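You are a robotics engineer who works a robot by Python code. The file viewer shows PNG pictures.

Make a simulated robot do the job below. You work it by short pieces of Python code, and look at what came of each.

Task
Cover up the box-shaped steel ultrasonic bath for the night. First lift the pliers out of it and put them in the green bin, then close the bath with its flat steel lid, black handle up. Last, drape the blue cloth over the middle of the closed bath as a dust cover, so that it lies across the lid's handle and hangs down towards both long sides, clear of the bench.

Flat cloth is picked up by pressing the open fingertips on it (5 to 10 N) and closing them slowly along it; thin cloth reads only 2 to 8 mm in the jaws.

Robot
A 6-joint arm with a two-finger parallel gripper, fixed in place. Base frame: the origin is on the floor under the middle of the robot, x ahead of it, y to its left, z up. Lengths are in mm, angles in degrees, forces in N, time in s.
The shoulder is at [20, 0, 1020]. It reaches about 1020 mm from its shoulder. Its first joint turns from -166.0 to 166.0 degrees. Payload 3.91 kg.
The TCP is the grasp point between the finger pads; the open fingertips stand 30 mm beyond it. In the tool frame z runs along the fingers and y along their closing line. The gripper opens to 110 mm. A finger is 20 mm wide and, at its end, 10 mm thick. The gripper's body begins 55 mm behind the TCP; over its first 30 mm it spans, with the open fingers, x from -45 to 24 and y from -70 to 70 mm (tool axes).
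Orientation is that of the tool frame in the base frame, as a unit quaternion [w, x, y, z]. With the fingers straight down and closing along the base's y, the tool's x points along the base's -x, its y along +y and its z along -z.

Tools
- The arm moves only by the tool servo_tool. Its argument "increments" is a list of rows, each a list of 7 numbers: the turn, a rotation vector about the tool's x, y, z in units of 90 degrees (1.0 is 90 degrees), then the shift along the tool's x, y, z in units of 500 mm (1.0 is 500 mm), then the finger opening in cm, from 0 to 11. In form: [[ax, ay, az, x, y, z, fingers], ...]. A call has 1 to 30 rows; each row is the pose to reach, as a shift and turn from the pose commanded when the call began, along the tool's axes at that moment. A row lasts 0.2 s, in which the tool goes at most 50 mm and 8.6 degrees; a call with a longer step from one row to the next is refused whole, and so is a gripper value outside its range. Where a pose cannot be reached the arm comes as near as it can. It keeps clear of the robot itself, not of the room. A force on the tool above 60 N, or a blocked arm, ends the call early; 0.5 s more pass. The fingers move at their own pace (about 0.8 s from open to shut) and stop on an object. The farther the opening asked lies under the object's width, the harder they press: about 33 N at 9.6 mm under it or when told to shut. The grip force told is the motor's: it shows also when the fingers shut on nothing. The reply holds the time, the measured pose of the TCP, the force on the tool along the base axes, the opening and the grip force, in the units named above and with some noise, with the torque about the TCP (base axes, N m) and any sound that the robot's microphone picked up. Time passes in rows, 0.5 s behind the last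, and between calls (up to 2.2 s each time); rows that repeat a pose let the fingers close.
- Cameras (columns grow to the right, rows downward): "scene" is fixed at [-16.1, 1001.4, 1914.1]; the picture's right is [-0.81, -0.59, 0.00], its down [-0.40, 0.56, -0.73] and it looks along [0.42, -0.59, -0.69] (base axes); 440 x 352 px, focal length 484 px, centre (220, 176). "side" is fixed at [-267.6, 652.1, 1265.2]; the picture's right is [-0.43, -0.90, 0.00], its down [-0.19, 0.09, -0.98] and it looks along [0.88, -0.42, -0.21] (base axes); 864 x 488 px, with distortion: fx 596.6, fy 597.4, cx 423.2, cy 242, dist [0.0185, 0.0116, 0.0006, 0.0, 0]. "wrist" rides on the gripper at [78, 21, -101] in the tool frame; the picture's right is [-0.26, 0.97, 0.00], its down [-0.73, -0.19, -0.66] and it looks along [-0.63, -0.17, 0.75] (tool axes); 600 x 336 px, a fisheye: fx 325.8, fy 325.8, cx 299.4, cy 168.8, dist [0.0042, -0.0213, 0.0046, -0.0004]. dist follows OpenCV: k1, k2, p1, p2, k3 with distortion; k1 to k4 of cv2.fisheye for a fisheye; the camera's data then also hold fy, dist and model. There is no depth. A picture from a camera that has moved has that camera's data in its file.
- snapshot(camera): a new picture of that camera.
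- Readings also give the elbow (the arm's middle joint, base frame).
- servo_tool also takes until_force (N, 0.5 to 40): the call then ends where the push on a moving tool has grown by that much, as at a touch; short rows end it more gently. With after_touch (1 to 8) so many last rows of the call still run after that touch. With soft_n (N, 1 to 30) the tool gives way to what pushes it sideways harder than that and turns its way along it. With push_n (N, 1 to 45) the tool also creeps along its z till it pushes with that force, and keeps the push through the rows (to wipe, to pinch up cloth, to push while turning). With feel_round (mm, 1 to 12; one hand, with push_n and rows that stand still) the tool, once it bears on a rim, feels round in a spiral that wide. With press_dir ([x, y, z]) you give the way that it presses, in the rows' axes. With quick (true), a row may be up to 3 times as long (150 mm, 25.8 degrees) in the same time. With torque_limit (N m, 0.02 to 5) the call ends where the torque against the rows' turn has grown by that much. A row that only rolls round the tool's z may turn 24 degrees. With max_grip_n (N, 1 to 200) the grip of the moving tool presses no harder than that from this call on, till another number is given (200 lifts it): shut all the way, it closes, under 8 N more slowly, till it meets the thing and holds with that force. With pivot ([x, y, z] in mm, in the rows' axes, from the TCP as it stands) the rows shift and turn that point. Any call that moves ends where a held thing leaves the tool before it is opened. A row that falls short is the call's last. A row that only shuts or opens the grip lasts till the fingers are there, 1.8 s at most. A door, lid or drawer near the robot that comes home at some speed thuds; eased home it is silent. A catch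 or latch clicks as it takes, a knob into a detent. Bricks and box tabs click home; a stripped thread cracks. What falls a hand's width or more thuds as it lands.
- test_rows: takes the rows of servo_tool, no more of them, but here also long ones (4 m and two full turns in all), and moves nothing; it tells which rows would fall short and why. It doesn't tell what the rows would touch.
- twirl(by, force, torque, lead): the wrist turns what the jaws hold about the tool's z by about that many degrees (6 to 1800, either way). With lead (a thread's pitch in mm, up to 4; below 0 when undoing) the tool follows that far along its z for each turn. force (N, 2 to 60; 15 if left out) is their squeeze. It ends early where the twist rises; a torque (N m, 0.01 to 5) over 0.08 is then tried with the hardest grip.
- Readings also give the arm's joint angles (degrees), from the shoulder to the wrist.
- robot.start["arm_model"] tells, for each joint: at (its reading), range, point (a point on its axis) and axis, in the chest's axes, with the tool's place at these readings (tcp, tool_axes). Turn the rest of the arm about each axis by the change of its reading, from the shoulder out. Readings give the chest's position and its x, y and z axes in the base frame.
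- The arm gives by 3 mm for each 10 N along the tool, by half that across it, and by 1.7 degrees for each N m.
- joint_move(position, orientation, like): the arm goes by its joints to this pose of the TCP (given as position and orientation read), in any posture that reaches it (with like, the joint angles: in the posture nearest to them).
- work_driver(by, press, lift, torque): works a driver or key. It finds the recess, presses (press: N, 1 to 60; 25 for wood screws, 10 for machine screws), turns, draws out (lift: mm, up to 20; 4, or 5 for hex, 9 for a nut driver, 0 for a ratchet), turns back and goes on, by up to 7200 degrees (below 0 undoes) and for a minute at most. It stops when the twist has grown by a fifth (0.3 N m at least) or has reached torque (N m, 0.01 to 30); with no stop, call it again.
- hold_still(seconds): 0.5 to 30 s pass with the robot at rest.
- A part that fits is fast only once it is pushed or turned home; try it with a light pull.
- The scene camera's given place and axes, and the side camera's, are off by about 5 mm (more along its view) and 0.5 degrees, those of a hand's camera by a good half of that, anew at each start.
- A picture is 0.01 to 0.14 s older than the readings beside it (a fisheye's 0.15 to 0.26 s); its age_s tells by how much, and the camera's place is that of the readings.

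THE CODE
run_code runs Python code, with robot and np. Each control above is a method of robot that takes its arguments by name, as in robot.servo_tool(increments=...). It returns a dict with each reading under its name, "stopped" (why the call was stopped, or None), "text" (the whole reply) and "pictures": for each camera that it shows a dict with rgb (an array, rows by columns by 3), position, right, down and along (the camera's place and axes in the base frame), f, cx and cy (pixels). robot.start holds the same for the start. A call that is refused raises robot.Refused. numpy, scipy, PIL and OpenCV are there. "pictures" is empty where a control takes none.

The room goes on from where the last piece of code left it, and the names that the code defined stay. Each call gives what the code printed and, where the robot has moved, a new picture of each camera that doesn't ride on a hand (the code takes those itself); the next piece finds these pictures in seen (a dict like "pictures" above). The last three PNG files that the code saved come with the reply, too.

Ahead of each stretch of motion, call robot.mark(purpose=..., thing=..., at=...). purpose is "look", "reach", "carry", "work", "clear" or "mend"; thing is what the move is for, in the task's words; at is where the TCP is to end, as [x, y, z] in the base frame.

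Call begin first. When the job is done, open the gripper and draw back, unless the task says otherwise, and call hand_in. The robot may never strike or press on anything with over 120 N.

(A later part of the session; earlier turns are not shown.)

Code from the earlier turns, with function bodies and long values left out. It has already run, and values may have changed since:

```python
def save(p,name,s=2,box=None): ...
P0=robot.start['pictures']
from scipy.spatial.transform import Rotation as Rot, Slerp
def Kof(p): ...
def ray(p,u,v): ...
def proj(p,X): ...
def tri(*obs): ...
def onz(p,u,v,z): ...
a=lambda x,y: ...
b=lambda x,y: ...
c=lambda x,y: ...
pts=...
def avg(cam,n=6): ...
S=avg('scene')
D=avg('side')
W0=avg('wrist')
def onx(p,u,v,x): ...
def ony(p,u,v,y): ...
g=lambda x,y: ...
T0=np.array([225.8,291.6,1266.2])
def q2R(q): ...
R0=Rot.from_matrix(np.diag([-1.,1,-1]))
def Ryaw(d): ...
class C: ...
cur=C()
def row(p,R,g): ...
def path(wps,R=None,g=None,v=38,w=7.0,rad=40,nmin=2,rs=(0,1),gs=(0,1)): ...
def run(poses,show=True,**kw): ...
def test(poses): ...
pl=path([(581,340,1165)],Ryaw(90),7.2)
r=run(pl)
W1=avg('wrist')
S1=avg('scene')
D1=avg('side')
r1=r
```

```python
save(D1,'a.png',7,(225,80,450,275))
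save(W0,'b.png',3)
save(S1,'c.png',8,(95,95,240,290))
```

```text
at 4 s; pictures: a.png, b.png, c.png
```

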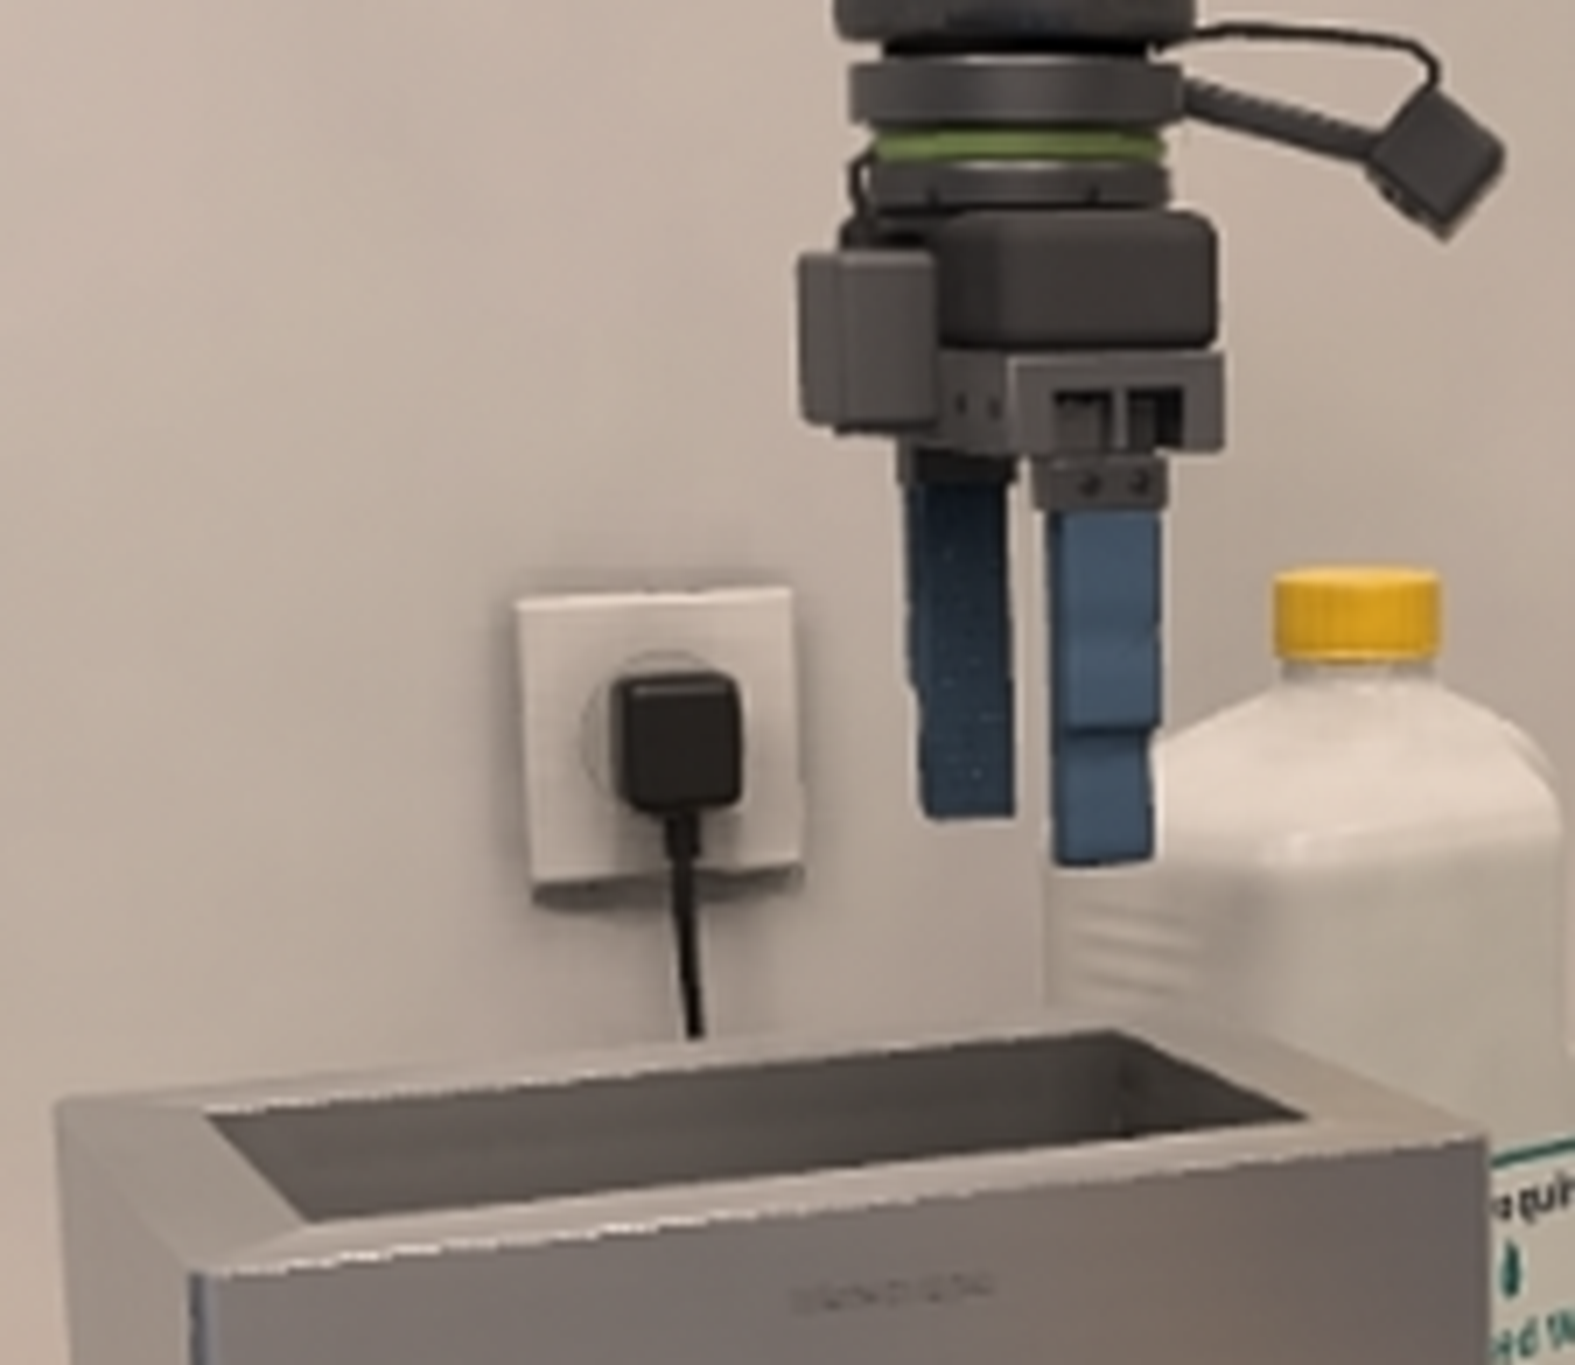

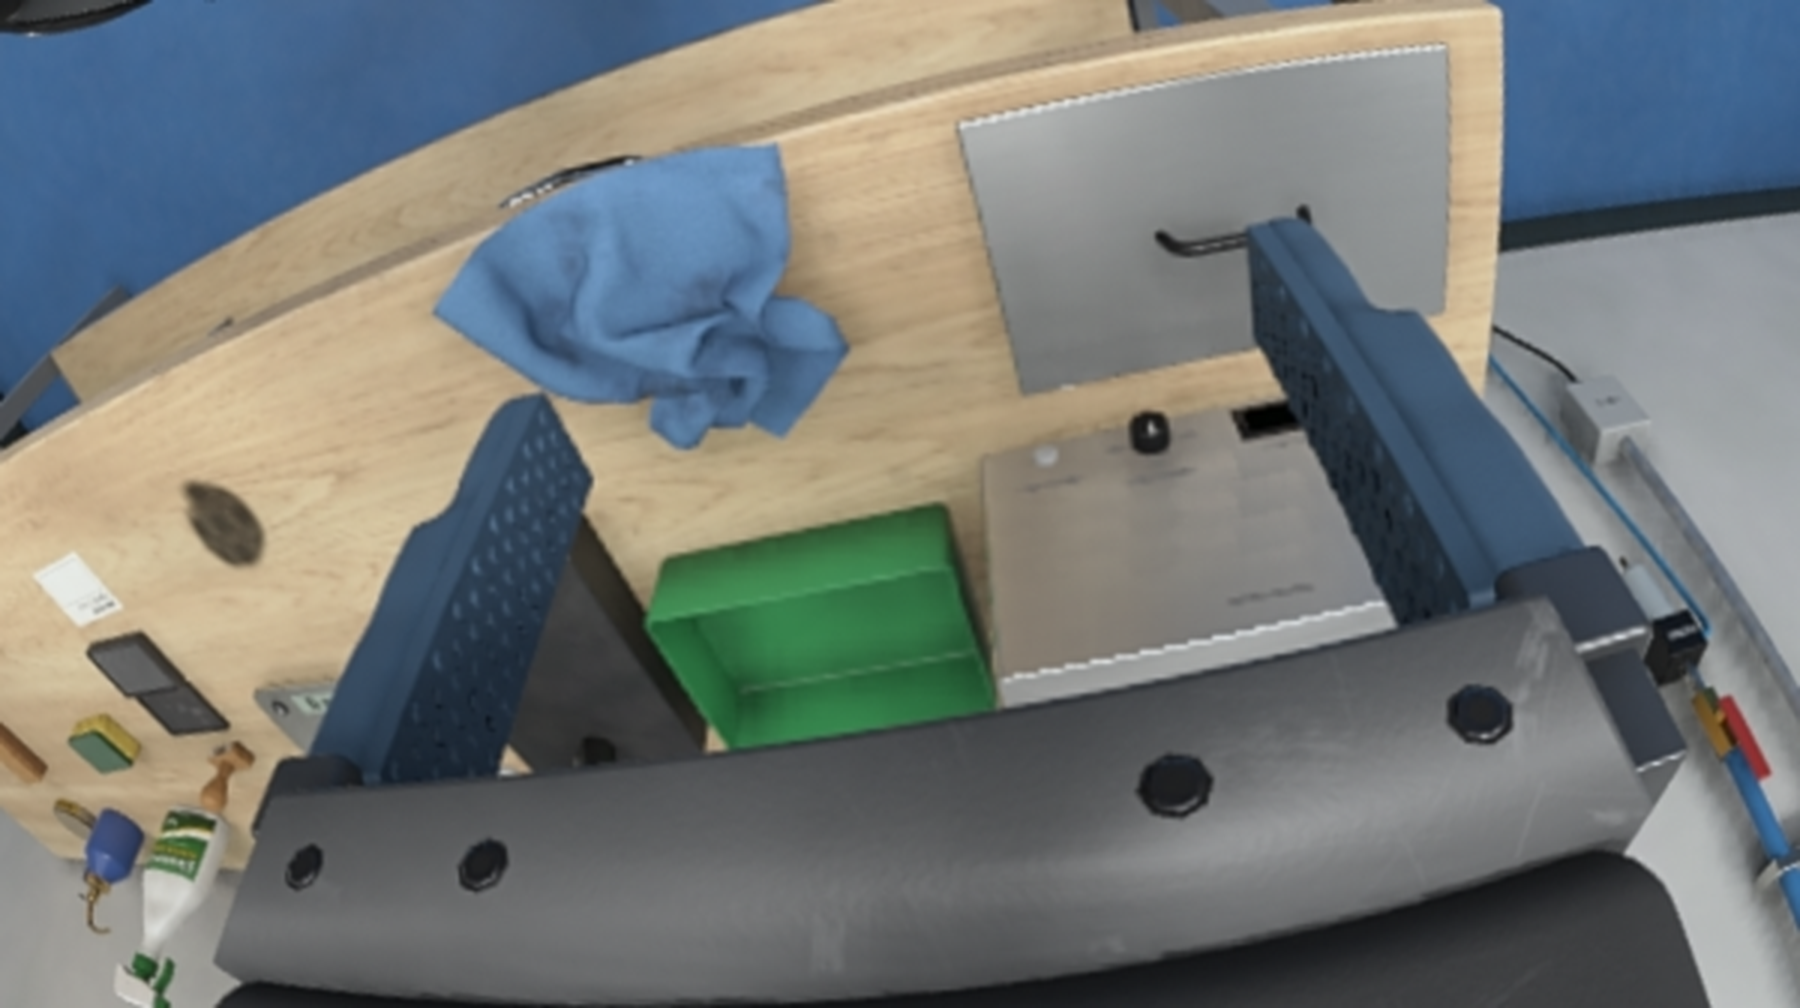

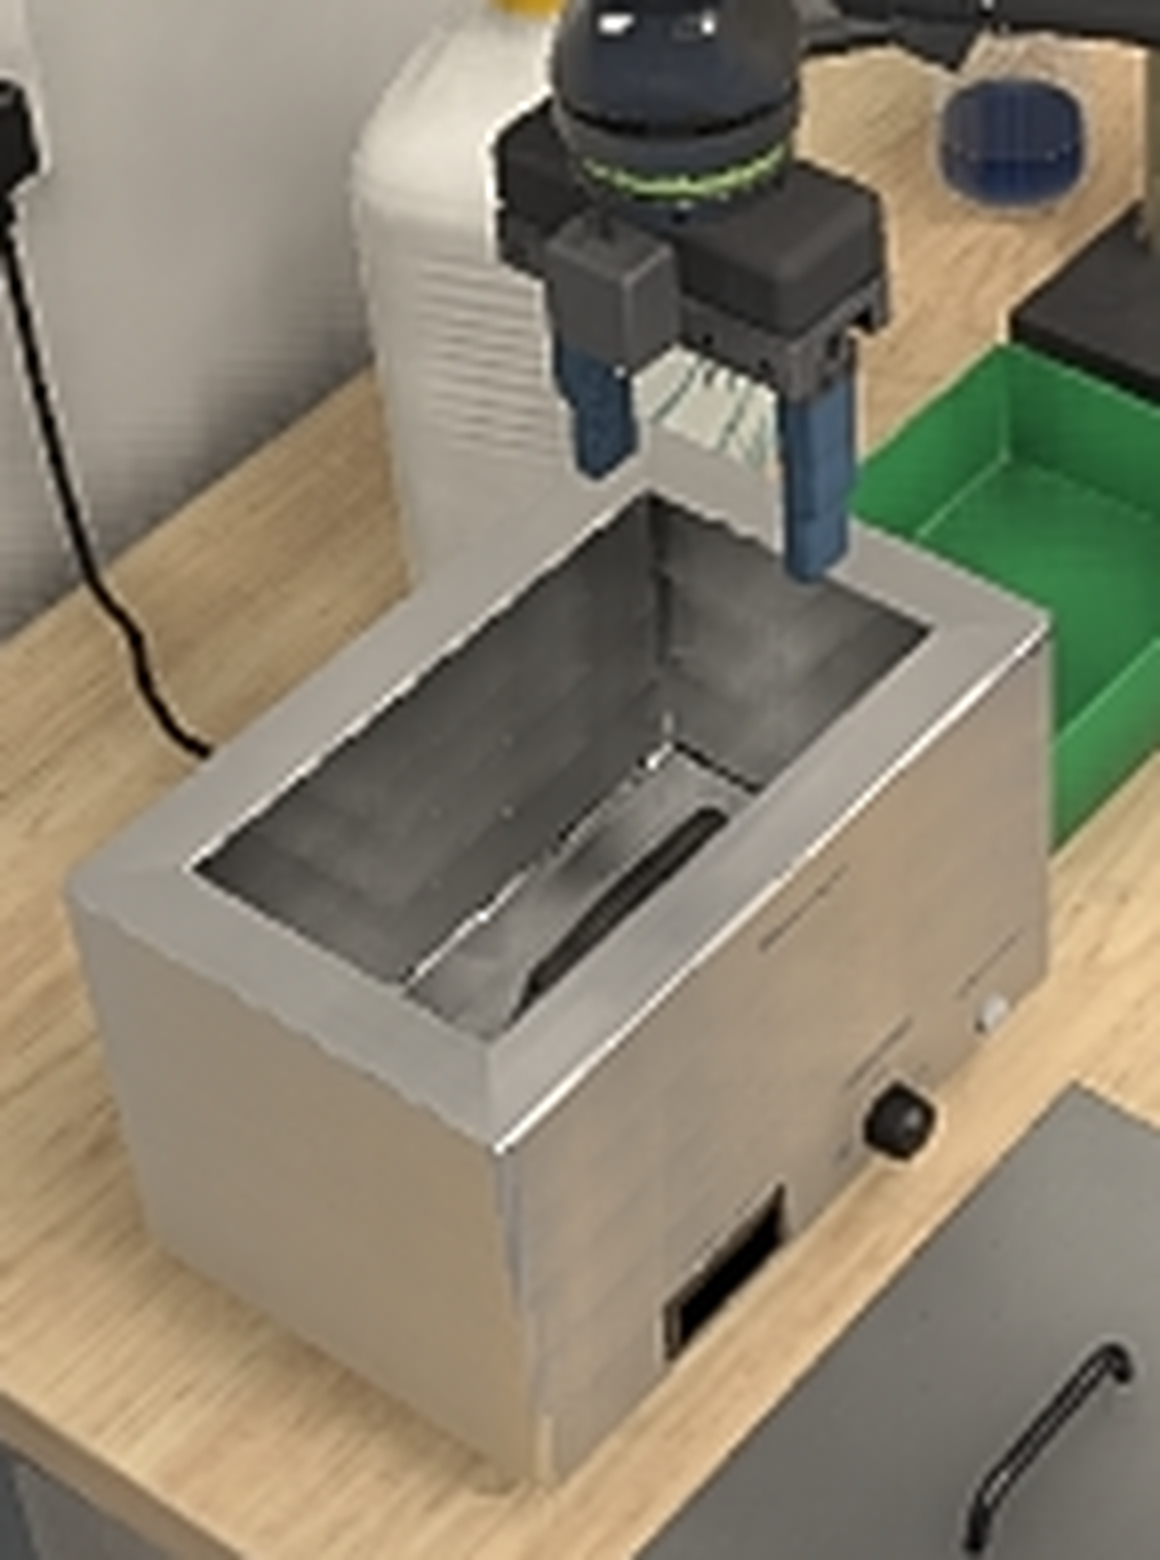

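```python
from scipy.optimize import least_squares
CAMT=np.array([78,21,-101.])
def camR(p): 
    M=np.stack([p['right'],p['down'],p['along']],1);U,_,V=np.linalg.svd(M);return U@V
def corr(p,e):
    M=camR(p);M2=M@Rot.from_rotvec(e[3:],degrees=True).as_matrix();q=dict(p)
    q['position']=p['position']+M@e[:3];q['right'],q['down'],q['along']=M2.T;return q
print('cam in tool',R0.inv().apply(W0['position']-np.array(robot.start['position'])),Ryaw(90).inv().apply(W1['position']-np.array(r1['position'])))
T={0:(np.array([225.8,291.7,1266.2]),R0),1:(np.array([582.0,339.6,1166.3]),Ryaw(90))}
init=dict(bx=581,by=396,byaw=0,bz=1079,fz=960,ia=58,ib=106,oa=84,ob=132,lx=382,ly=426,lyaw=0,lz=907,la=81,lb=129,hf=39,L=54,zb=57,zt=76,s1=45,s2=25,zs=66,rx=24,fw=10,tz=30)
names=list(init)
def B(m,x,y,z): return np.array([m['bx'],m['by'],0])+Rot.from_euler('z',m['byaw'],degrees=True).apply([x,y,z])
def Ld(m,x,y,z): return np.array([m['lx'],m['ly'],0])+Rot.from_euler('z',m['lyaw'],degrees=True).apply([x,y,z])
def G(i,x,y,z): return T[i][0]+T[i][1].apply([x,y,z])
w0=lambda x,y:('W0',x/3-.5,y/3-.5); w1=lambda x,y:('W1',x/3-.5,y/3-.5)
d1=lambda x,y:('D',225+x/7-.5,80+y/7-.5); d0=lambda x,y:('D',450+x/6-.5,y/6-.5); db=lambda x,y:('D',200+x/3-.5,160+y/3-.5)
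s1=lambda x,y:('S',95+x/8-.5,95+y/8-.5); sa=lambda x,y:('S',60+x/4-.5,100+y/4-.5); s0=lambda x,y:('S',290+x/7-.5,30+y/7-.5)
OBS=[
(lambda m:B(m,m['ia'],-m['ib'],m['bz']),[w1(494,110),d1(1113,1029),s1(650,491)]),
(lambda m:B(m,m['ia'],m['ib'],m['bz']),[d1(203,1116),s1(190,868)]),
(lambda m:B(m,-m['ia'],m['ib'],m['bz']),[d1(308,1224),s1(490,1043)]),
(lambda m:B(m,-m['ia'],-m['ib'],m['bz']),[d1(1316,1117),s1(934,628)]),
(lambda m:B(m,m['ia'],-m['ib'],m['fz']),[s1(672,744)]),
(lambda m:B(m,m['ia'],m['ib'],m['fz']),[w1(838,498)]),
(lambda m:B(m,-m['ia'],m['ib'],m['fz']),[w1(1120,441)]),
(lambda m:B(m,m['oa'],-m['ob'],m['bz']),[w1(335,42),s1(638,412)]),
(lambda m:B(m,m['oa'],m['ob'],m['bz']),[d1(50,1100),s1(58,880)]),
(lambda m:B(m,-m['oa'],m['ob'],m['bz']),[d1(198,1273),s1(500,1155)]),
(lambda m:B(m,-m['oa'],-m['ob'],m['bz']),[d1(1494,1134),s1(1056,617),w0(998,680)]),
(lambda m:Ld(m,m['la'],m['lb'],m['lz']),[sa(430,792),db(135,724),w0(1445,312)]),
(lambda m:Ld(m,m['la'],-m['lb'],m['lz']),[s1(1076,1081),db(684,614),w0(1022,395)]),
(lambda m:Ld(m,-m['la'],-m['lb'],m['lz']),[sa(886,637),db(861,766),w0(959,125)]),
(lambda m:Ld(m,-m['la'],m['lb'],m['lz']),[sa(651,934),db(216,932),w0(1447,46),w1(1541,369)]),
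(lambda m:Ld(m,0,m['hf'],m['lz']),[sa(627,753),db(396,765),w0(1303,211),w1(1405,234)]),
(lambda m:Ld(m,0,-m['hf'],m['lz']),[sa(701,668),db(577,722),w0(1162,236),w1(1399,59)]),
(lambda m:G(0,m['rx'],m['L'],-m['zb']),[w0(1546,595),d0(375,283)]),
(lambda m:G(0,m['rx'],m['L'],-m['zt']),[w0(1655,806),d0(378,140)]),
(lambda m:G(0,m['rx'],-m['L'],-m['zb']),[w0(275,794),d0(950,303)]),
(lambda m:G(0,m['rx'],-m['L'],-m['zt']),[w0(213,962),d0(955,180)]),
(lambda m:G(0,m['rx'],m['s1'],-m['zs']),[w0(1479,713),d0(424,217)]),
(lambda m:G(0,m['rx'],m['s2'],-m['zs']),[w0(1175,785),d0(539,224)]),
(lambda m:G(0,m['rx'],-m['s2'],-m['zs']),[w0(483,864),d0(805,238)]),
(lambda m:G(0,m['rx'],-m['s1'],-m['zs']),[w0(304,865),d0(909,244)]),
(lambda m:G(0,-m['rx'],m['L'],-m['zt']),[d0(212,183)]),
(lambda m:G(0,m['fw'],55,m['tz']),[w0(1247,227),d0(301,861)]),
(lambda m:G(0,-m['fw'],55,m['tz']),[w0(1254,340)]),
(lambda m:G(0,m['fw'],-55,m['tz']),[w0(545,393),d0(868,842)]),
(lambda m:G(0,-m['fw'],-55,m['tz']),[w0(594,481),d0(789,838)]),
(lambda m:G(1,m['fw'],36,m['tz']),[w1(1124,247)]),
(lambda m:G(1,m['fw'],-36,m['tz']),[w1(645,363),d1(1015,816)]),
(lambda m:G(1,-m['fw'],-36,m['tz']),[w1(692,458)]),
(lambda m:G(1,m['rx'],m['L'],-m['zb']),[d1(1224,450),s1(886,322)]),
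(lambda m:G(1,m['rx'],m['L'],-m['zt']),[d1(1224,351)]),
(lambda m:G(1,-m['rx'],m['L'],-m['zb']),[d1(1016,456),s1(793,402)]),
(lambda m:G(1,-m['rx'],m['L'],-m['zt']),[d1(1012,354),s1(793,345)]),
(lambda m:G(1,m['fw'],46,m['tz']),[d1(1155,860),s1(848,556)]),
(lambda m:G(1,-m['fw'],46,m['tz']),[d1(1068,866),s1(810,586)]),
]
# points on the long inner edges seen from the wrist
LINES=[(lambda m:(B(m,m['ia'],0,m['bz']),B(m,m['ia'],50,m['bz'])),[w1(614,362),w1(688,497),w1(820,735)]),
(lambda m:(B(m,-m['ia'],0,m['bz']),B(m,-m['ia'],50,m['bz'])),[w1(1103,5),w1(1143,235),w1(1176,490),w1(1192,668)]),
(lambda m:(B(m,m['ia'],0,m['fz']),B(m,m['ia'],50,m['fz'])),[w1(659,47),w1(740,255)]),
(lambda m:(B(m,-m['ia'],0,m['fz']),B(m,-m['ia'],50,m['fz'])),[w1(1041,5),w1(1098,280)]),
(lambda m:(B(m,-m['oa'],0,m['bz']),B(m,-m['oa'],50,m['bz'])),[w1(1243,5),w1(1258,110)])]
CAMS={'W0':(W0,0),'W1':(W1,0),'S':(S,1),'D':(D,2)}
def res(x,verbose=False):
    E=x[:18].reshape(3,6);m=dict(zip(names,x[18:]))
    cams={k:corr(p,E[i]) for k,(p,i) in CAMS.items()}
    out=[]
    for f,ob in OBS:
        X=f(m)
        for k,u,v in ob:
            e=proj(cams[k],X)[0]-[u,v];out+=list(e/0.6)
            if verbose and np.abs(e).max()>1.1: print(k,X.round(),e.round(1))
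    for f,ob in LINES:
        A_,B_=f(m)
        for k,u,v in ob:
            o,d=ray(cams[k],u,v);n=np.cross(A_-o,B_-o);n/=np.linalg.norm(n);e=n@d*cams[k]['f'];out.append(e/0.6)
            if verbose and abs(e)>1: print('line',k,u,v,e)
    out+=list(E[0]/[3,3,4,.3,.3,.3])+list(E[1]/[5,5,8,.5,.5,.5])+list(E[2]/[5,5,8,.5,.5,.5])
    out+=[(m['rx']-24)/.7,(m['fw']-10)/.7,(m['tz']-30)/.5]
    return np.array(out)
sol=least_squares(res,np.r_[np.zeros(18),list(init.values())],loss='soft_l1')
res(sol.x,True);E=sol.x[:18].reshape(3,6);M=dict(zip(names,sol.x[18:]))
sd=np.sqrt(np.diag(np.linalg.inv(sol.jac.T@sol.jac)))
print(E.round(2));print({k:(round(v,1),round(s,1)) for (k,v),s in zip(M.items(),sd[18:])})
W1c=corr(W1,E[0])
for n,(x,y) in dict(tip=(976,450),pivot=(951,364),hLtop=(887,290),hRtop=(967,275),hLend=(781,18),Lout=(770,60),Lout2=(812,180),Lout3=(860,280),Rout=(940,5),Rout2=(972,120),Rout3=(990,255),headL=(917,360),headR=(985,345)).items():
    print(n,onz(W1c,x/3-.5,y/3-.5,M['fz']+7))
```

```text
cam in tool [  76.9   17.5 -100.5] [  80.2   20.7 -100. ]
D [ 650.  292. 1078.] [ 1.5 -0. ]
D [ 532.  292. 1078.] [1.9 0.8]
W1 [532. 506. 958.] [ 2.1 -0.6]
W1 [ 678.  264. 1078.] [0.4 1.1]
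D [ 504.  533. 1078.] [-1.5 -0.1]
D [ 504.  264. 1078.] [1.3 0.2]
D [ 203.  346. 1321.] [-0.3 -1.5]
W0 [ 216.  347. 1236.] [ 0.1 -2. ]
W0 [ 236.  347. 1236.] [ 0.6 -1.9]
W0 [ 216.  237. 1236.] [ 0.  -2.3]
W0 [ 236.  237. 1236.] [ 1.  -1.3]
W1 [ 546.  330. 1136.] [-6.2  7.6]
W1 [ 618.  330. 1136.] [-0.9  5.4]
W1 [ 618.  349. 1136.] [-0.7  5. ]
D [ 528.  362. 1221.] [-1.2 -0.6]
line W1 346.5 1.1666666666666667 1.1975501351741187
[[ 4.15 -3.93  5.   -0.37 -0.21  0.11]
 [-3.16  0.36 -1.82  0.2  -0.21  0.03]
 [-1.15 -0.76  7.39 -0.11 -0.52  0.06]]
{'bx': (np.float64(590.9), np.float64(0.3)), 'by': (np.float64(398.8), np.float64(0.4)), 'byaw': (np.float64(0.0), np.float64(0.1)), 'bz': (np.float64(1078.4), np.float64(0.8)), 'fz': (np.float64(958.2), np.float64(1.3)), 'ia': (np.float64(59.2), np.float64(0.3)), 'ib': (np.float64(106.8), np.float64(0.4)), 'oa': (np.float64(86.7), np.float64(0.4)), 'ob': (np.float64(134.5), np.float64(0.6)), 'lx': (np.float64(390.1), np.float64(0.5)), 'ly': (np.float64(427.8), np.float64(0.4)), 'lyaw': (np.float64(0.2), np.float64(0.2)), 'lz': (np.float64(905.3), np.float64(0.9)), 'la': (np.float64(82.4), np.float64(0.5)), 'lb': (np.float64(129.1), np.float64(0.4)), 'hf': (np.float64(39.7), np.float64(0.4)), 'L': (np.float64(54.0), np.float64(0.3)), 'zb': (np.float64(54.9), np.float64(0.6)), 'zt': (np.float64(73.1), np.float64(0.6)), 's1': (np.float64(45.2), np.float64(0.3)), 's2': (np.float64(24.8), np.float64(0.2)), 'zs': (np.float64(62.9), np.float64(0.6)), 'rx': (np.float64(22.8), np.float64(0.4)), 'fw': (np.float64(9.8), np.float64(0.3)), 'tz': (np.float64(29.9), np.float64(0.5))}
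tip [589.9 490.3 965.2]
pivot [590.1 449.7 965.2]
hLtop [604.2 414.6 965.2]
hRtop [576.4 415.9 965.2]
hLend [609.2 314.4 965.2]
Lout [616.5 326.3 965.2]
Lout2 [616.4 368.8 965.2]
Lout3 [611.9 408.4 965.2]
Rout [562.7 323.4 965.2]
Rout2 [562.2 362.2 965.2]
Rout3 [567.2 410.4 965.2]
headL [601.5 444.9 965.2]
headR [576.6 444.9 965.2]
at 4 s; pictures: none, as the robot has not moved
```

```python
MT=R0.inv().as_matrix()@camR(W0)
def wcam(p,pos,R):
    q=dict(p);q['position']=np.array(pos,float)+R.apply(CAMT);q['right'],q['down'],q['along']=(R.as_matrix()@MT).T;return q
CAMS['W0']=(wcam(W0,*T[0]),0);CAMS['W1']=(wcam(W1,*T[1]),0)
sol=least_squares(res,np.r_[np.zeros(18),list(init.values())],loss='soft_l1')
res(sol.x,True);E=sol.x[:18].reshape(3,6);M=dict(zip(names,sol.x[18:]))
sd=np.sqrt(np.diag(np.linalg.inv(sol.jac.T@sol.jac)))
print(sol.cost);print(E.round(2));print({k:(float(round(v,1)),float(round(s,1))) for (k,v),s in zip(M.items(),sd[18:])})
W1c=corr(CAMS['W1'][0],E[0]);W0c=corr(CAMS['W0'][0],E[0]);Sc=corr(S,E[1]);Dc=corr(D,E[2])
for n,(x,y) in dict(tip=(976,450),pivot=(951,364),hLtop=(887,290),hRtop=(967,275),hLend=(781,18),Lout=(770,60),Lout2=(812,180),Lout3=(860,280),Rout=(940,5),Rout2=(972,120),Rout3=(990,255),headL=(917,360),headR=(985,345)).items():
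    print(n,onz(W1c,x/3-.5,y/3-.5,M['fz']+7))
print(tri((W1c,781/3-.5,22/3-.5),(Sc,*s1(717,812)[1:])))
```

```text
W1 [533. 507. 959.] [ 1.9 -1.1]
D [ 505.  535. 1078.] [-1.4  0.1]
W0 [ 506.  266. 1078.] [0.4 1.5]
D [ 203.  346. 1321.] [-0.3 -1.2]
W0 [ 203.  238. 1321.] [-1.1  0.1]
W1 [ 546.  330. 1136.] [-1.8  1.3]
50.31639908272871
[[ 0.86 -3.28  6.5  -0.29  0.04  0.12]
 [ 1.21 -0.32 -5.74  0.13 -0.47  0.08]
 [-1.66 -0.46  5.51 -0.13 -0.55  0.23]]
{'bx': (592.6, 0.3), 'by': (400.7, 0.4), 'byaw': (0.2, 0.1), 'bz': (1078.1, 0.7), 'fz': (958.8, 1.3), 'ia': (59.1, 0.2), 'ib': (106.3, 0.4), 'oa': (86.7, 0.4), 'ob': (134.2, 0.5), 'lx': (390.0, 0.6), 'ly': (430.0, 0.4), 'lyaw': (0.1, 0.2), 'lz': (904.7, 0.9), 'la': (82.6, 0.5), 'lb': (129.3, 0.4), 'hf': (39.7, 0.4), 'L': (54.2, 0.3), 'zb': (54.4, 0.6), 'zt': (72.7, 0.6), 's1': (45.3, 0.3), 's2': (24.8, 0.2), 'zs': (62.5, 0.6), 'rx': (23.1, 0.3), 'fw': (9.7, 0.2), 'tz': (29.9, 0.5)}
tip [591.  492.5 965.8]
pivot [591.4 452.  965.8]
hLtop [605.5 417.  965.8]
hRtop [577.9 418.3 965.8]
hLend [610.9 317.2 965.8]
Lout [618.1 329.  965.8]
Lout2 [617.9 371.4 965.8]
Lout3 [613.3 410.9 965.8]
Rout [564.4 326.  965.8]
Rout2 [563.9 364.6 965.8]
Rout3 [568.7 412.8 965.8]
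headL [602.7 447.2 965.8]
headR [577.9 447.2 965.8]
(array([610.9, 318. , 968.5]), [0.2, 0.2])
at 4 s; pictures: none, as the robot has not moved
```

```python
robot.mark(purpose='reach',thing='pliers',at=[592,411,991])
r2=run(path([(590.8,411,1125),(590.8,411,1045)],v=30))
W2=avg('wrist');S2=avg('scene');D2=avg('side')
save(W2,'c.png',3);save(S2,'a.png',8,(95,110,240,260))
```

```text
time: 5.5
position: [590.1, 411.3, 1047.7]
orientation: [0.0, 0.707, -0.707, -0.001]
ft_force: [0.1, -0.8, -0.7]
moment: [0.01, -0.03, 0.03]
finger_gap: 72.1
grip_force: 0.1
joint angles: [-35.7, 50.6, 0.0, 43.4, 0.1, 85.9, -54.3]
elbow: [267.7, 176.5, 1312.3]
joints allow a turn about the tool's z of: [220.0, -110.0]
chest position: [1.0, 0.5, 1019.2]
chest axes: [[1.0, 0.0, 0.0], [0.0, 1.0, 0.0], [0.0, 0.0, 1.0]] 
STOP: None
at 6 s; pictures: scene, side, c.png, a.png
```

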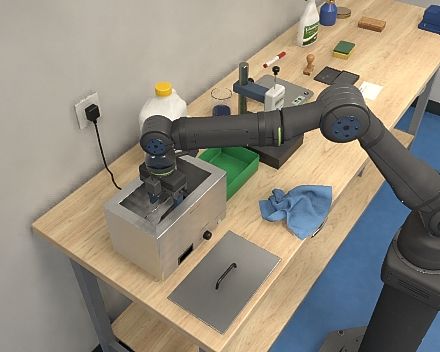

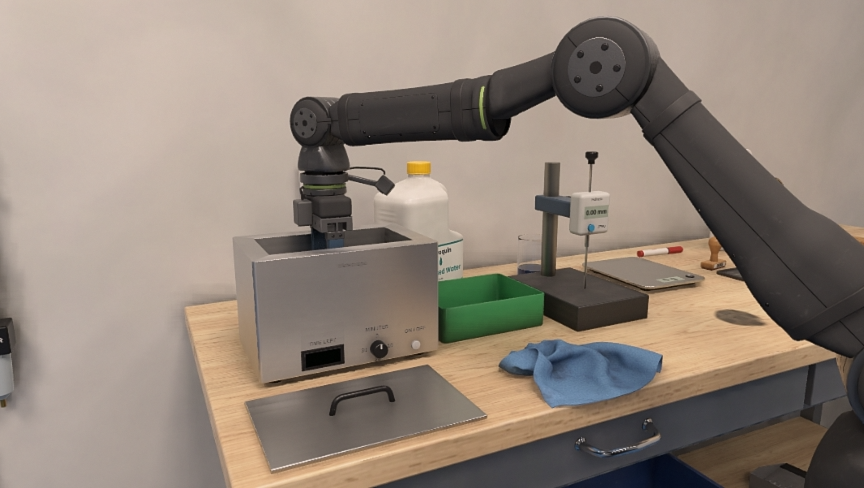

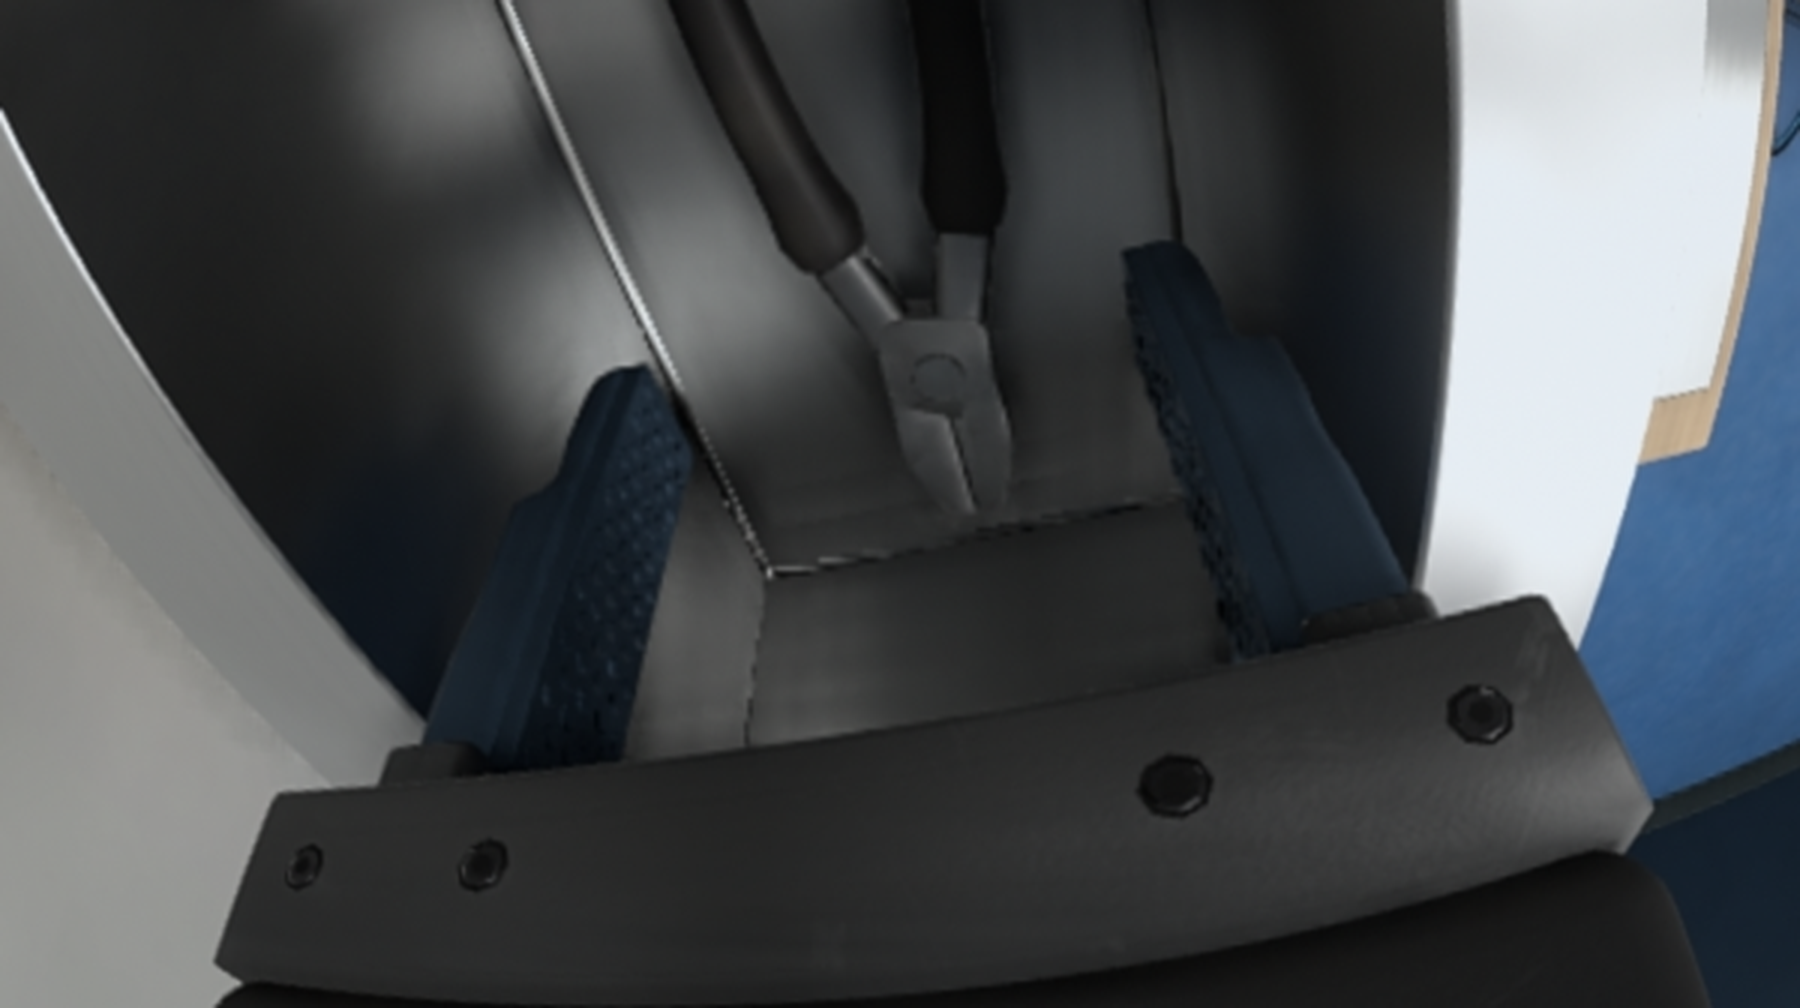

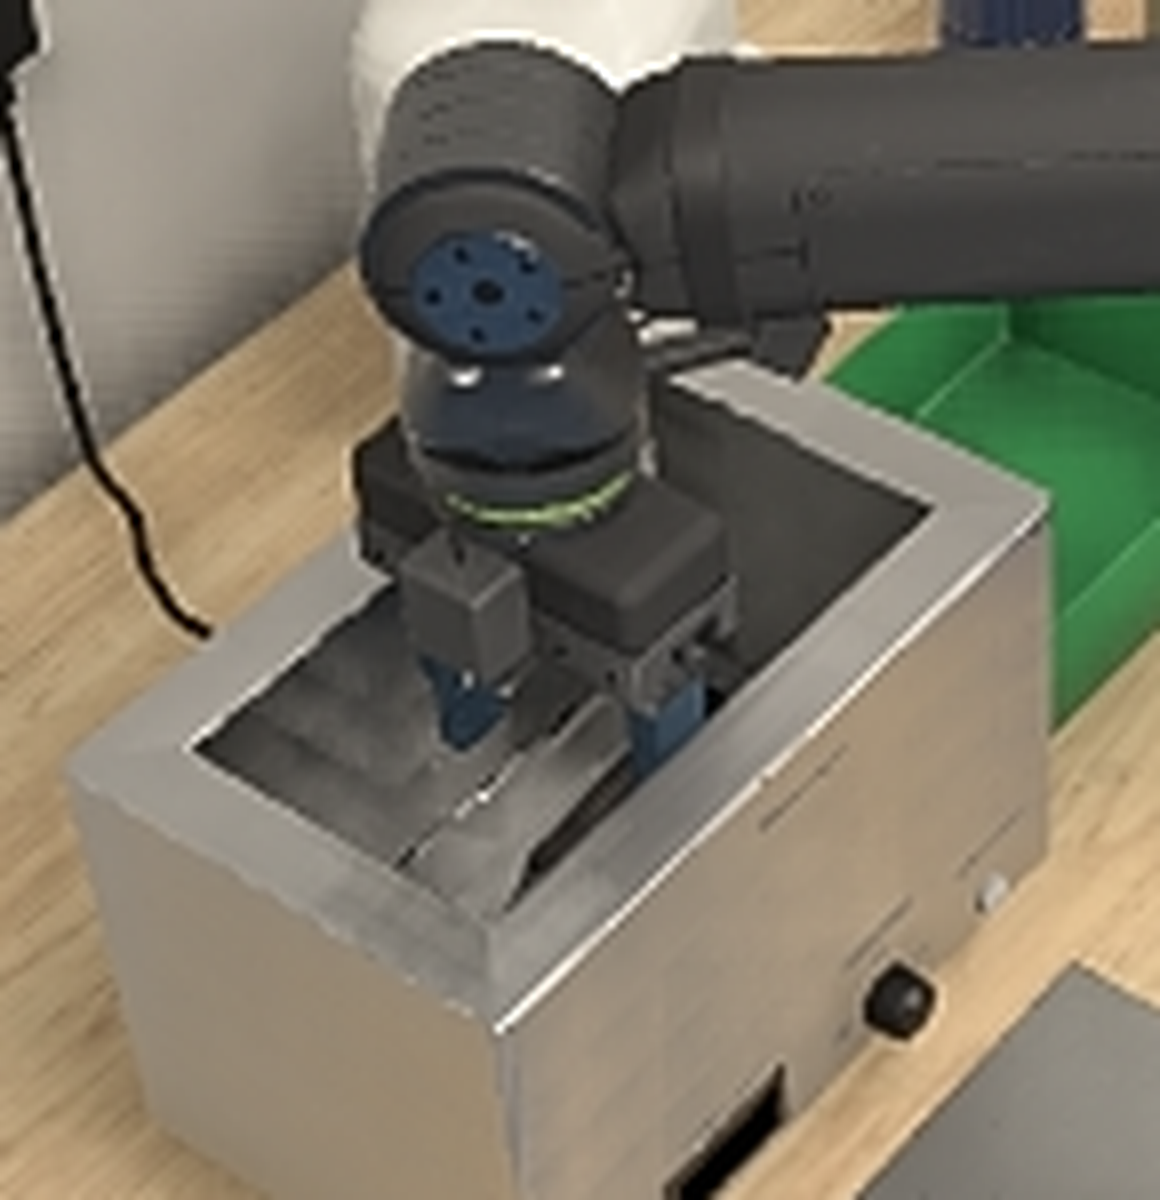

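```python
T[2]=(np.array([590.3,411.2,1047.3]),Ryaw(90))
CAMS['W2']=(wcam(W2,*T[2]),0)
W2c=corr(CAMS['W2'][0],E[0])
w2=lambda x,y:('W2',x/3-.5,y/3-.5)
for x,y in [(2,108),(130,338),(425,720),(1447,10),(1450,200),(1412,580),(5,405),(335,785),(1652,400),(1580,645)]:
    print(onz(W2c,x/3-.5,y/3-.5,M['bz']))
OBS.append((lambda m:B(m,m['ia'],m['ib'],m['fz']),[w2(769,574)]))
LINES+=[(LINES[0][0],[w2(2,108),w2(130,338),w2(425,720)]),(LINES[1][0],[w2(1450,10),w2(1453,200),w2(1415,580)]),(LINES[2][0],[w2(503,3),w2(645,320)]),(LINES[3][0],[w2(1148,3),w2(1180,235)]),(LINES[4][0],[w2(1652,400),w2(1580,645)]),
(lambda m:(B(m,m['oa'],0,m['bz']),B(m,m['oa'],50,m['bz'])),[w2(5,405),w2(335,785)])]
OBS.append((lambda m:Ld(m,-m['la'],m['lb'],m['lz']),[w2(1708,387)]))
sol=least_squares(res,sol.x,loss='soft_l1')
res(sol.x,True);E=sol.x[:18].reshape(3,6);M=dict(zip(names,sol.x[18:]))
print(sol.cost);print(E.round(2));print({k:float(round(v,1)) for k,v in M.items()})
W1c=corr(CAMS['W1'][0],E[0]);W0c=corr(CAMS['W0'][0],E[0]);W2c=corr(CAMS['W2'][0],E[0]);Sc=corr(S,E[1]);Dc=corr(D,E[2])
print('pivot',tri((W1c,*w1(951,364)[1:]),(W2c,*w2(937,380)[1:])))
print('sleeve end',tri((W1c,*w1(967,279)[1:]),(W2c,*w2(964,234)[1:])))
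for x,y in [(668,3),(782,245),(988,3),(1006,185)]: print(onz(W2c,x/3-.5,y/3-.5,M['fz']+7))
```

```text
[ 647.1  323.1 1078.1]
[ 647.   349.7 1078.1]
[ 647.   406.6 1078.1]
[ 534.7  354.3 1078.1]
[ 534.7  369.5 1078.1]
[ 535.   411.8 1078.1]
[ 674.2  348.6 1078.1]
[ 673.5  418.2 1078.1]
[ 508.5  394.2 1078.1]
[ 508.   432.1 1078.1]
W1 [ 652.  295. 1076.] [ 2.1 -1.5]
D [ 533.  294. 1076.] [0.7 1.4]
W1 [652. 508. 955.] [-0.1 -1.4]
W1 [532. 507. 955.] [ 1.7 -2.3]
W1 [ 680.  267. 1076.] [ 2.7 -0.1]
D [ 203.  346. 1321.] [-0.2 -1.2]
W0 [ 216.  347. 1236.] [-1.2  0.2]
W1 [ 546.  330. 1136.] [-2.2  1.4]
W1 [ 618.  330. 1136.] [ 1.3 -0.6]
D [ 618.  330. 1136.] [ 0.6 -1.5]
W1 [ 618.  349. 1136.] [ 1.2 -0.3]
D [ 528.  317. 1221.] [ 0.3 -1.3]
D [ 528.  363. 1221.] [-0.4 -1.3]
W2 [306. 560. 903.] [1.5 1.1]
line W1 204.16666666666666 120.16666666666667 2.4805684301282045
line W1 228.83333333333334 165.16666666666666 1.0409370563456817
line W1 346.5 1.1666666666666667 1.2040484870505141
line W2 0.16666666666666663 35.5 -1.3850130829614071
line W2 42.833333333333336 112.16666666666667 -1.7288329203467352
line W2 141.16666666666666 239.5 -1.552507073678405
88.42693395118023
[[ 0.81 -2.66  5.77 -0.09  0.07  0.07]
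 [ 1.84 -2.49 -8.41 -0.03 -0.48 -0.01]
 [-3.05 -0.65  2.33 -0.23 -0.43  0.1 ]]
{'bx': 592.3, 'by': 401.0, 'byaw': 0.2, 'bz': 1075.5, 'fz': 954.6, 'ia': 59.7, 'ib': 106.6, 'oa': 87.3, 'ob': 134.2, 'lx': 389.0, 'ly': 430.2, 'lyaw': 0.2, 'lz': 902.8, 'la': 82.7, 'lb': 129.7, 'hf': 40.0, 'L': 54.4, 'zb': 54.9, 'zt': 73.3, 's1': 45.5, 's2': 24.9, 'zs': 63.1, 'rx': 23.0, 'fw': 9.7, 'tz': 30.0}
pivot (array([592.8, 460.8, 950.2]), [0.2, 0.2])
sleeve end (array([576.8, 409.1, 984.6]), [0.1, 0.1])
[618.6 357.9 961.6]
[614.  412.6 961.6]
[562.6 374.4 961.6]
[567.3 411.3 961.6]
at 6 s; pictures: none, as the robot has not moved
```

```python
robot.mark(purpose='reach',thing='pliers',at=[591.5,411,988])
pl=[(np.array([591.8,411,z]),Ryaw(90),7.2) for z in np.linspace(1040,986,12)]
r=run(pl,until_force=4)
W3=avg('wrist',3);save(W3,'c.png',2)
```

```text
time: 8.7
position: [592.5, 411.6, 990.0]
orientation: [0.0, 0.707, -0.707, -0.001]
ft_force: [0.4, -0.6, 0.8]
moment: [0.02, 0.02, 0.03]
finger_gap: 72.1
grip_force: 0.6
joint angles: [-35.7, 52.8, 0.0, 47.7, 0.1, 79.4, -54.3]
elbow: [275.6, 185.9, 1299.7]
joints allow a turn about the tool's z of: [220.0, -110.0]
chest position: [1.0, 0.5, 1019.2]
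chest axes: [[1.0, 0.0, 0.0], [0.0, 1.0, 0.0], [0.0, 0.0, 1.0]]
stopped in row 12: the force on the tool changed by as much as was asked; the commanded pose now lies on the row's line, as far along as the tool got 
STOP: stopped in row 12: the force on the tool changed by as much as was asked; the commanded pose now lies on the row's line, as far along as the tool got
at 9 s; pictures: scene, side, c.png
```

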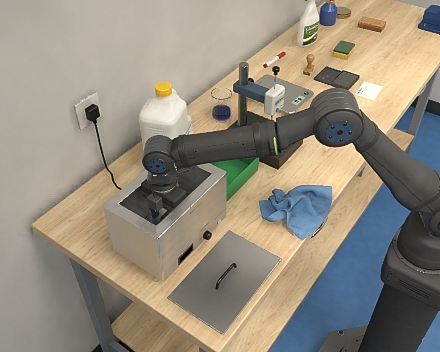

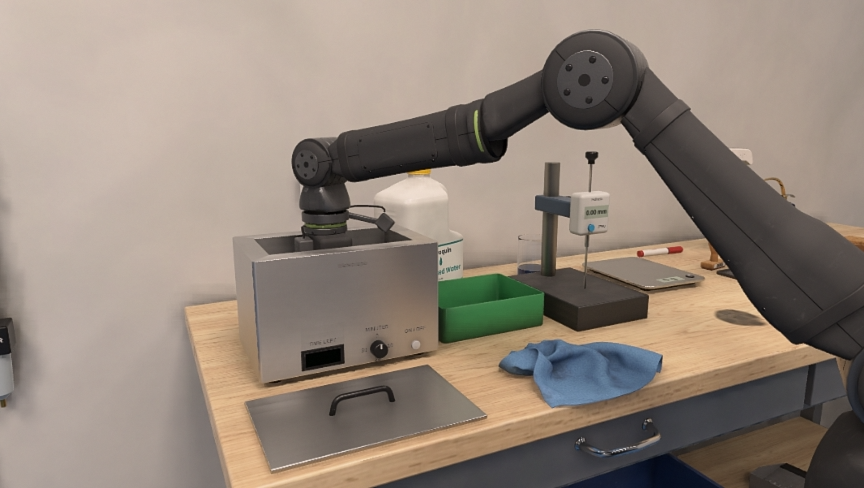

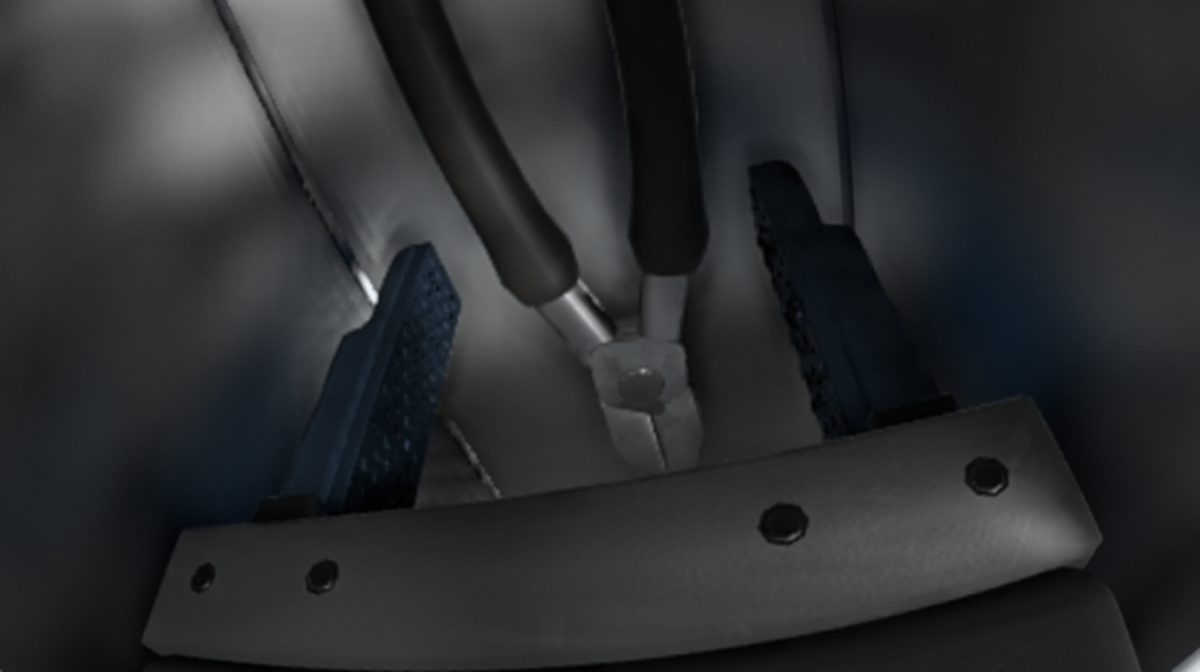

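```python
cur.p=np.array([591.8,411,989.5]);cur.R=Ryaw(90)
robot.mark(purpose='reach',thing='pliers',at=[591.5,411,990])
r=run([(cur.p+[-0.5,0,0.3],cur.R,5.0),(cur.p+[-0.5,0,0.3],cur.R,0.0)])
W3=avg('wrist',3);save(W3,'c.png',2)
# bin
for k in ['bin top nearR','bin top farR','bin bot nearR','bin top nearL','bin bot nearL']:
    ob=[({id(P0['scene']):Sc,id(P0['side']):Dc}.get(id(p),W0c),u,v) for p,u,v in pts[k]]
    print(k,tri(*ob))
print('bin floor farR',tri((Sc,*s1(1008,457)[1:]),(W0c,*w0(740,691)[1:])))
```

```text
time: 9.9
position: [592.5, 411.6, 990.0]
orientation: [0.0, 0.707, -0.707, -0.001]
ft_force: [-0.6, 1.0, 0.1]
moment: [0.0, 0.0, 0.01]
finger_gap: 47.4
grip_force: 32.5
joint angles: [-35.7, 52.8, 0.0, 47.7, 0.1, 79.4, -54.4]
elbow: [275.6, 185.9, 1299.7]
joints allow a turn about the tool's z of: [220.0, -110.0]
chest position: [1.0, 0.5, 1019.2]
chest axes: [[1.0, 0.0, 0.0], [0.0, 1.0, 0.0], [0.0, 0.0, 1.0]] 
STOP: None
bin top nearR (array([541.7,  45.3, 957.5]), [2.6, 1.3, 3.3])
bin top farR (array([690. ,  43.4, 955.2]), [0.8, 0.8])
bin bot nearR (array([542.5,  45.2, 900.9]), [2.4, 1.1, 2.4])
bin top nearL (array([536.3, 244. , 961.6]), [0.8, 0.8])
bin bot nearL (array([541.9, 238.8, 900.7]), [0.1, 0.1])
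bin floor farR (array([687.7,  43.9, 898.1]), [0.7, 0.7])
at 10 s; pictures: scene, side, c.png
```

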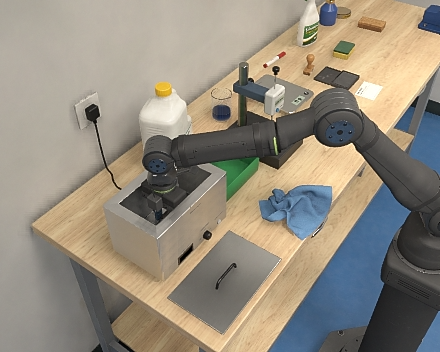

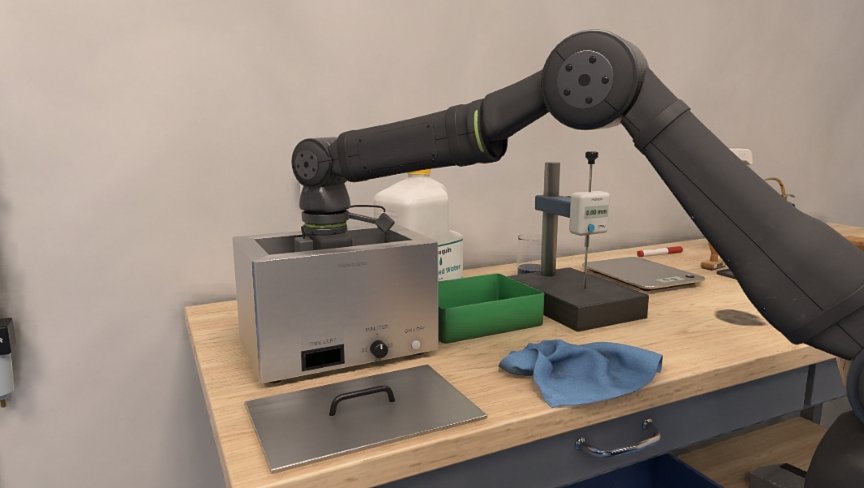

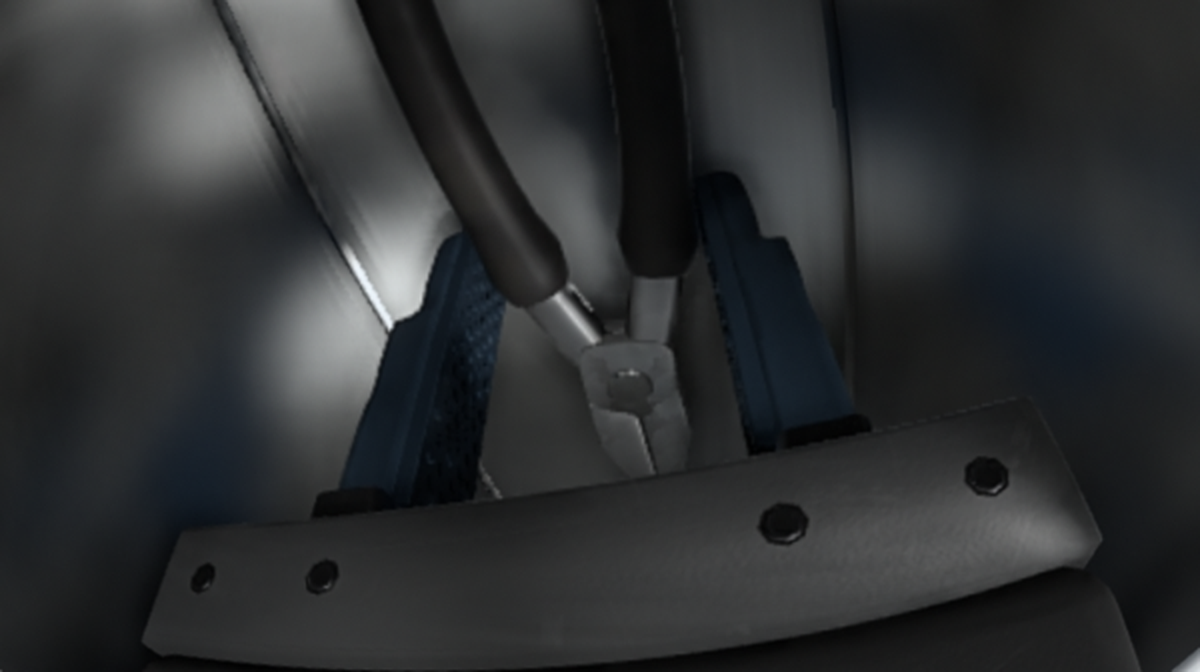

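```python
robot.mark(purpose='carry',thing='pliers',at=[612,151,934])
r=run(path([(591.3,411,1100),(593,400,1150)],v=20))
W3=avg('wrist',3);save(W3,'c.png',2);save(avg('side',3),'b.png',4,(220,100,560,360))
```

```text
time: 12.4
position: [594.8, 400.2, 1150.5]
orientation: [-0.001, 0.707, -0.707, -0.002]
ft_force: [0.3, -0.1, -2.2]
moment: [0.02, 0.05, -0.01]
finger_gap: 47.4
grip_force: 33.1
joint angles: [-34.9, 49.6, 0.0, 30.5, 0.1, 99.9, -55.1]
elbow: [264.2, 172.3, 1312.4]
joints allow a turn about the tool's z of: [220.0, -110.0]
chest position: [1.1, 0.5, 1019.2]
chest axes: [[1.0, 0.0, -0.0001], [0.0, 1.0, 0.0], [0.0001, 0.0, 1.0]] 
STOP: None
at 12 s; pictures: scene, side, c.png, b.png
```

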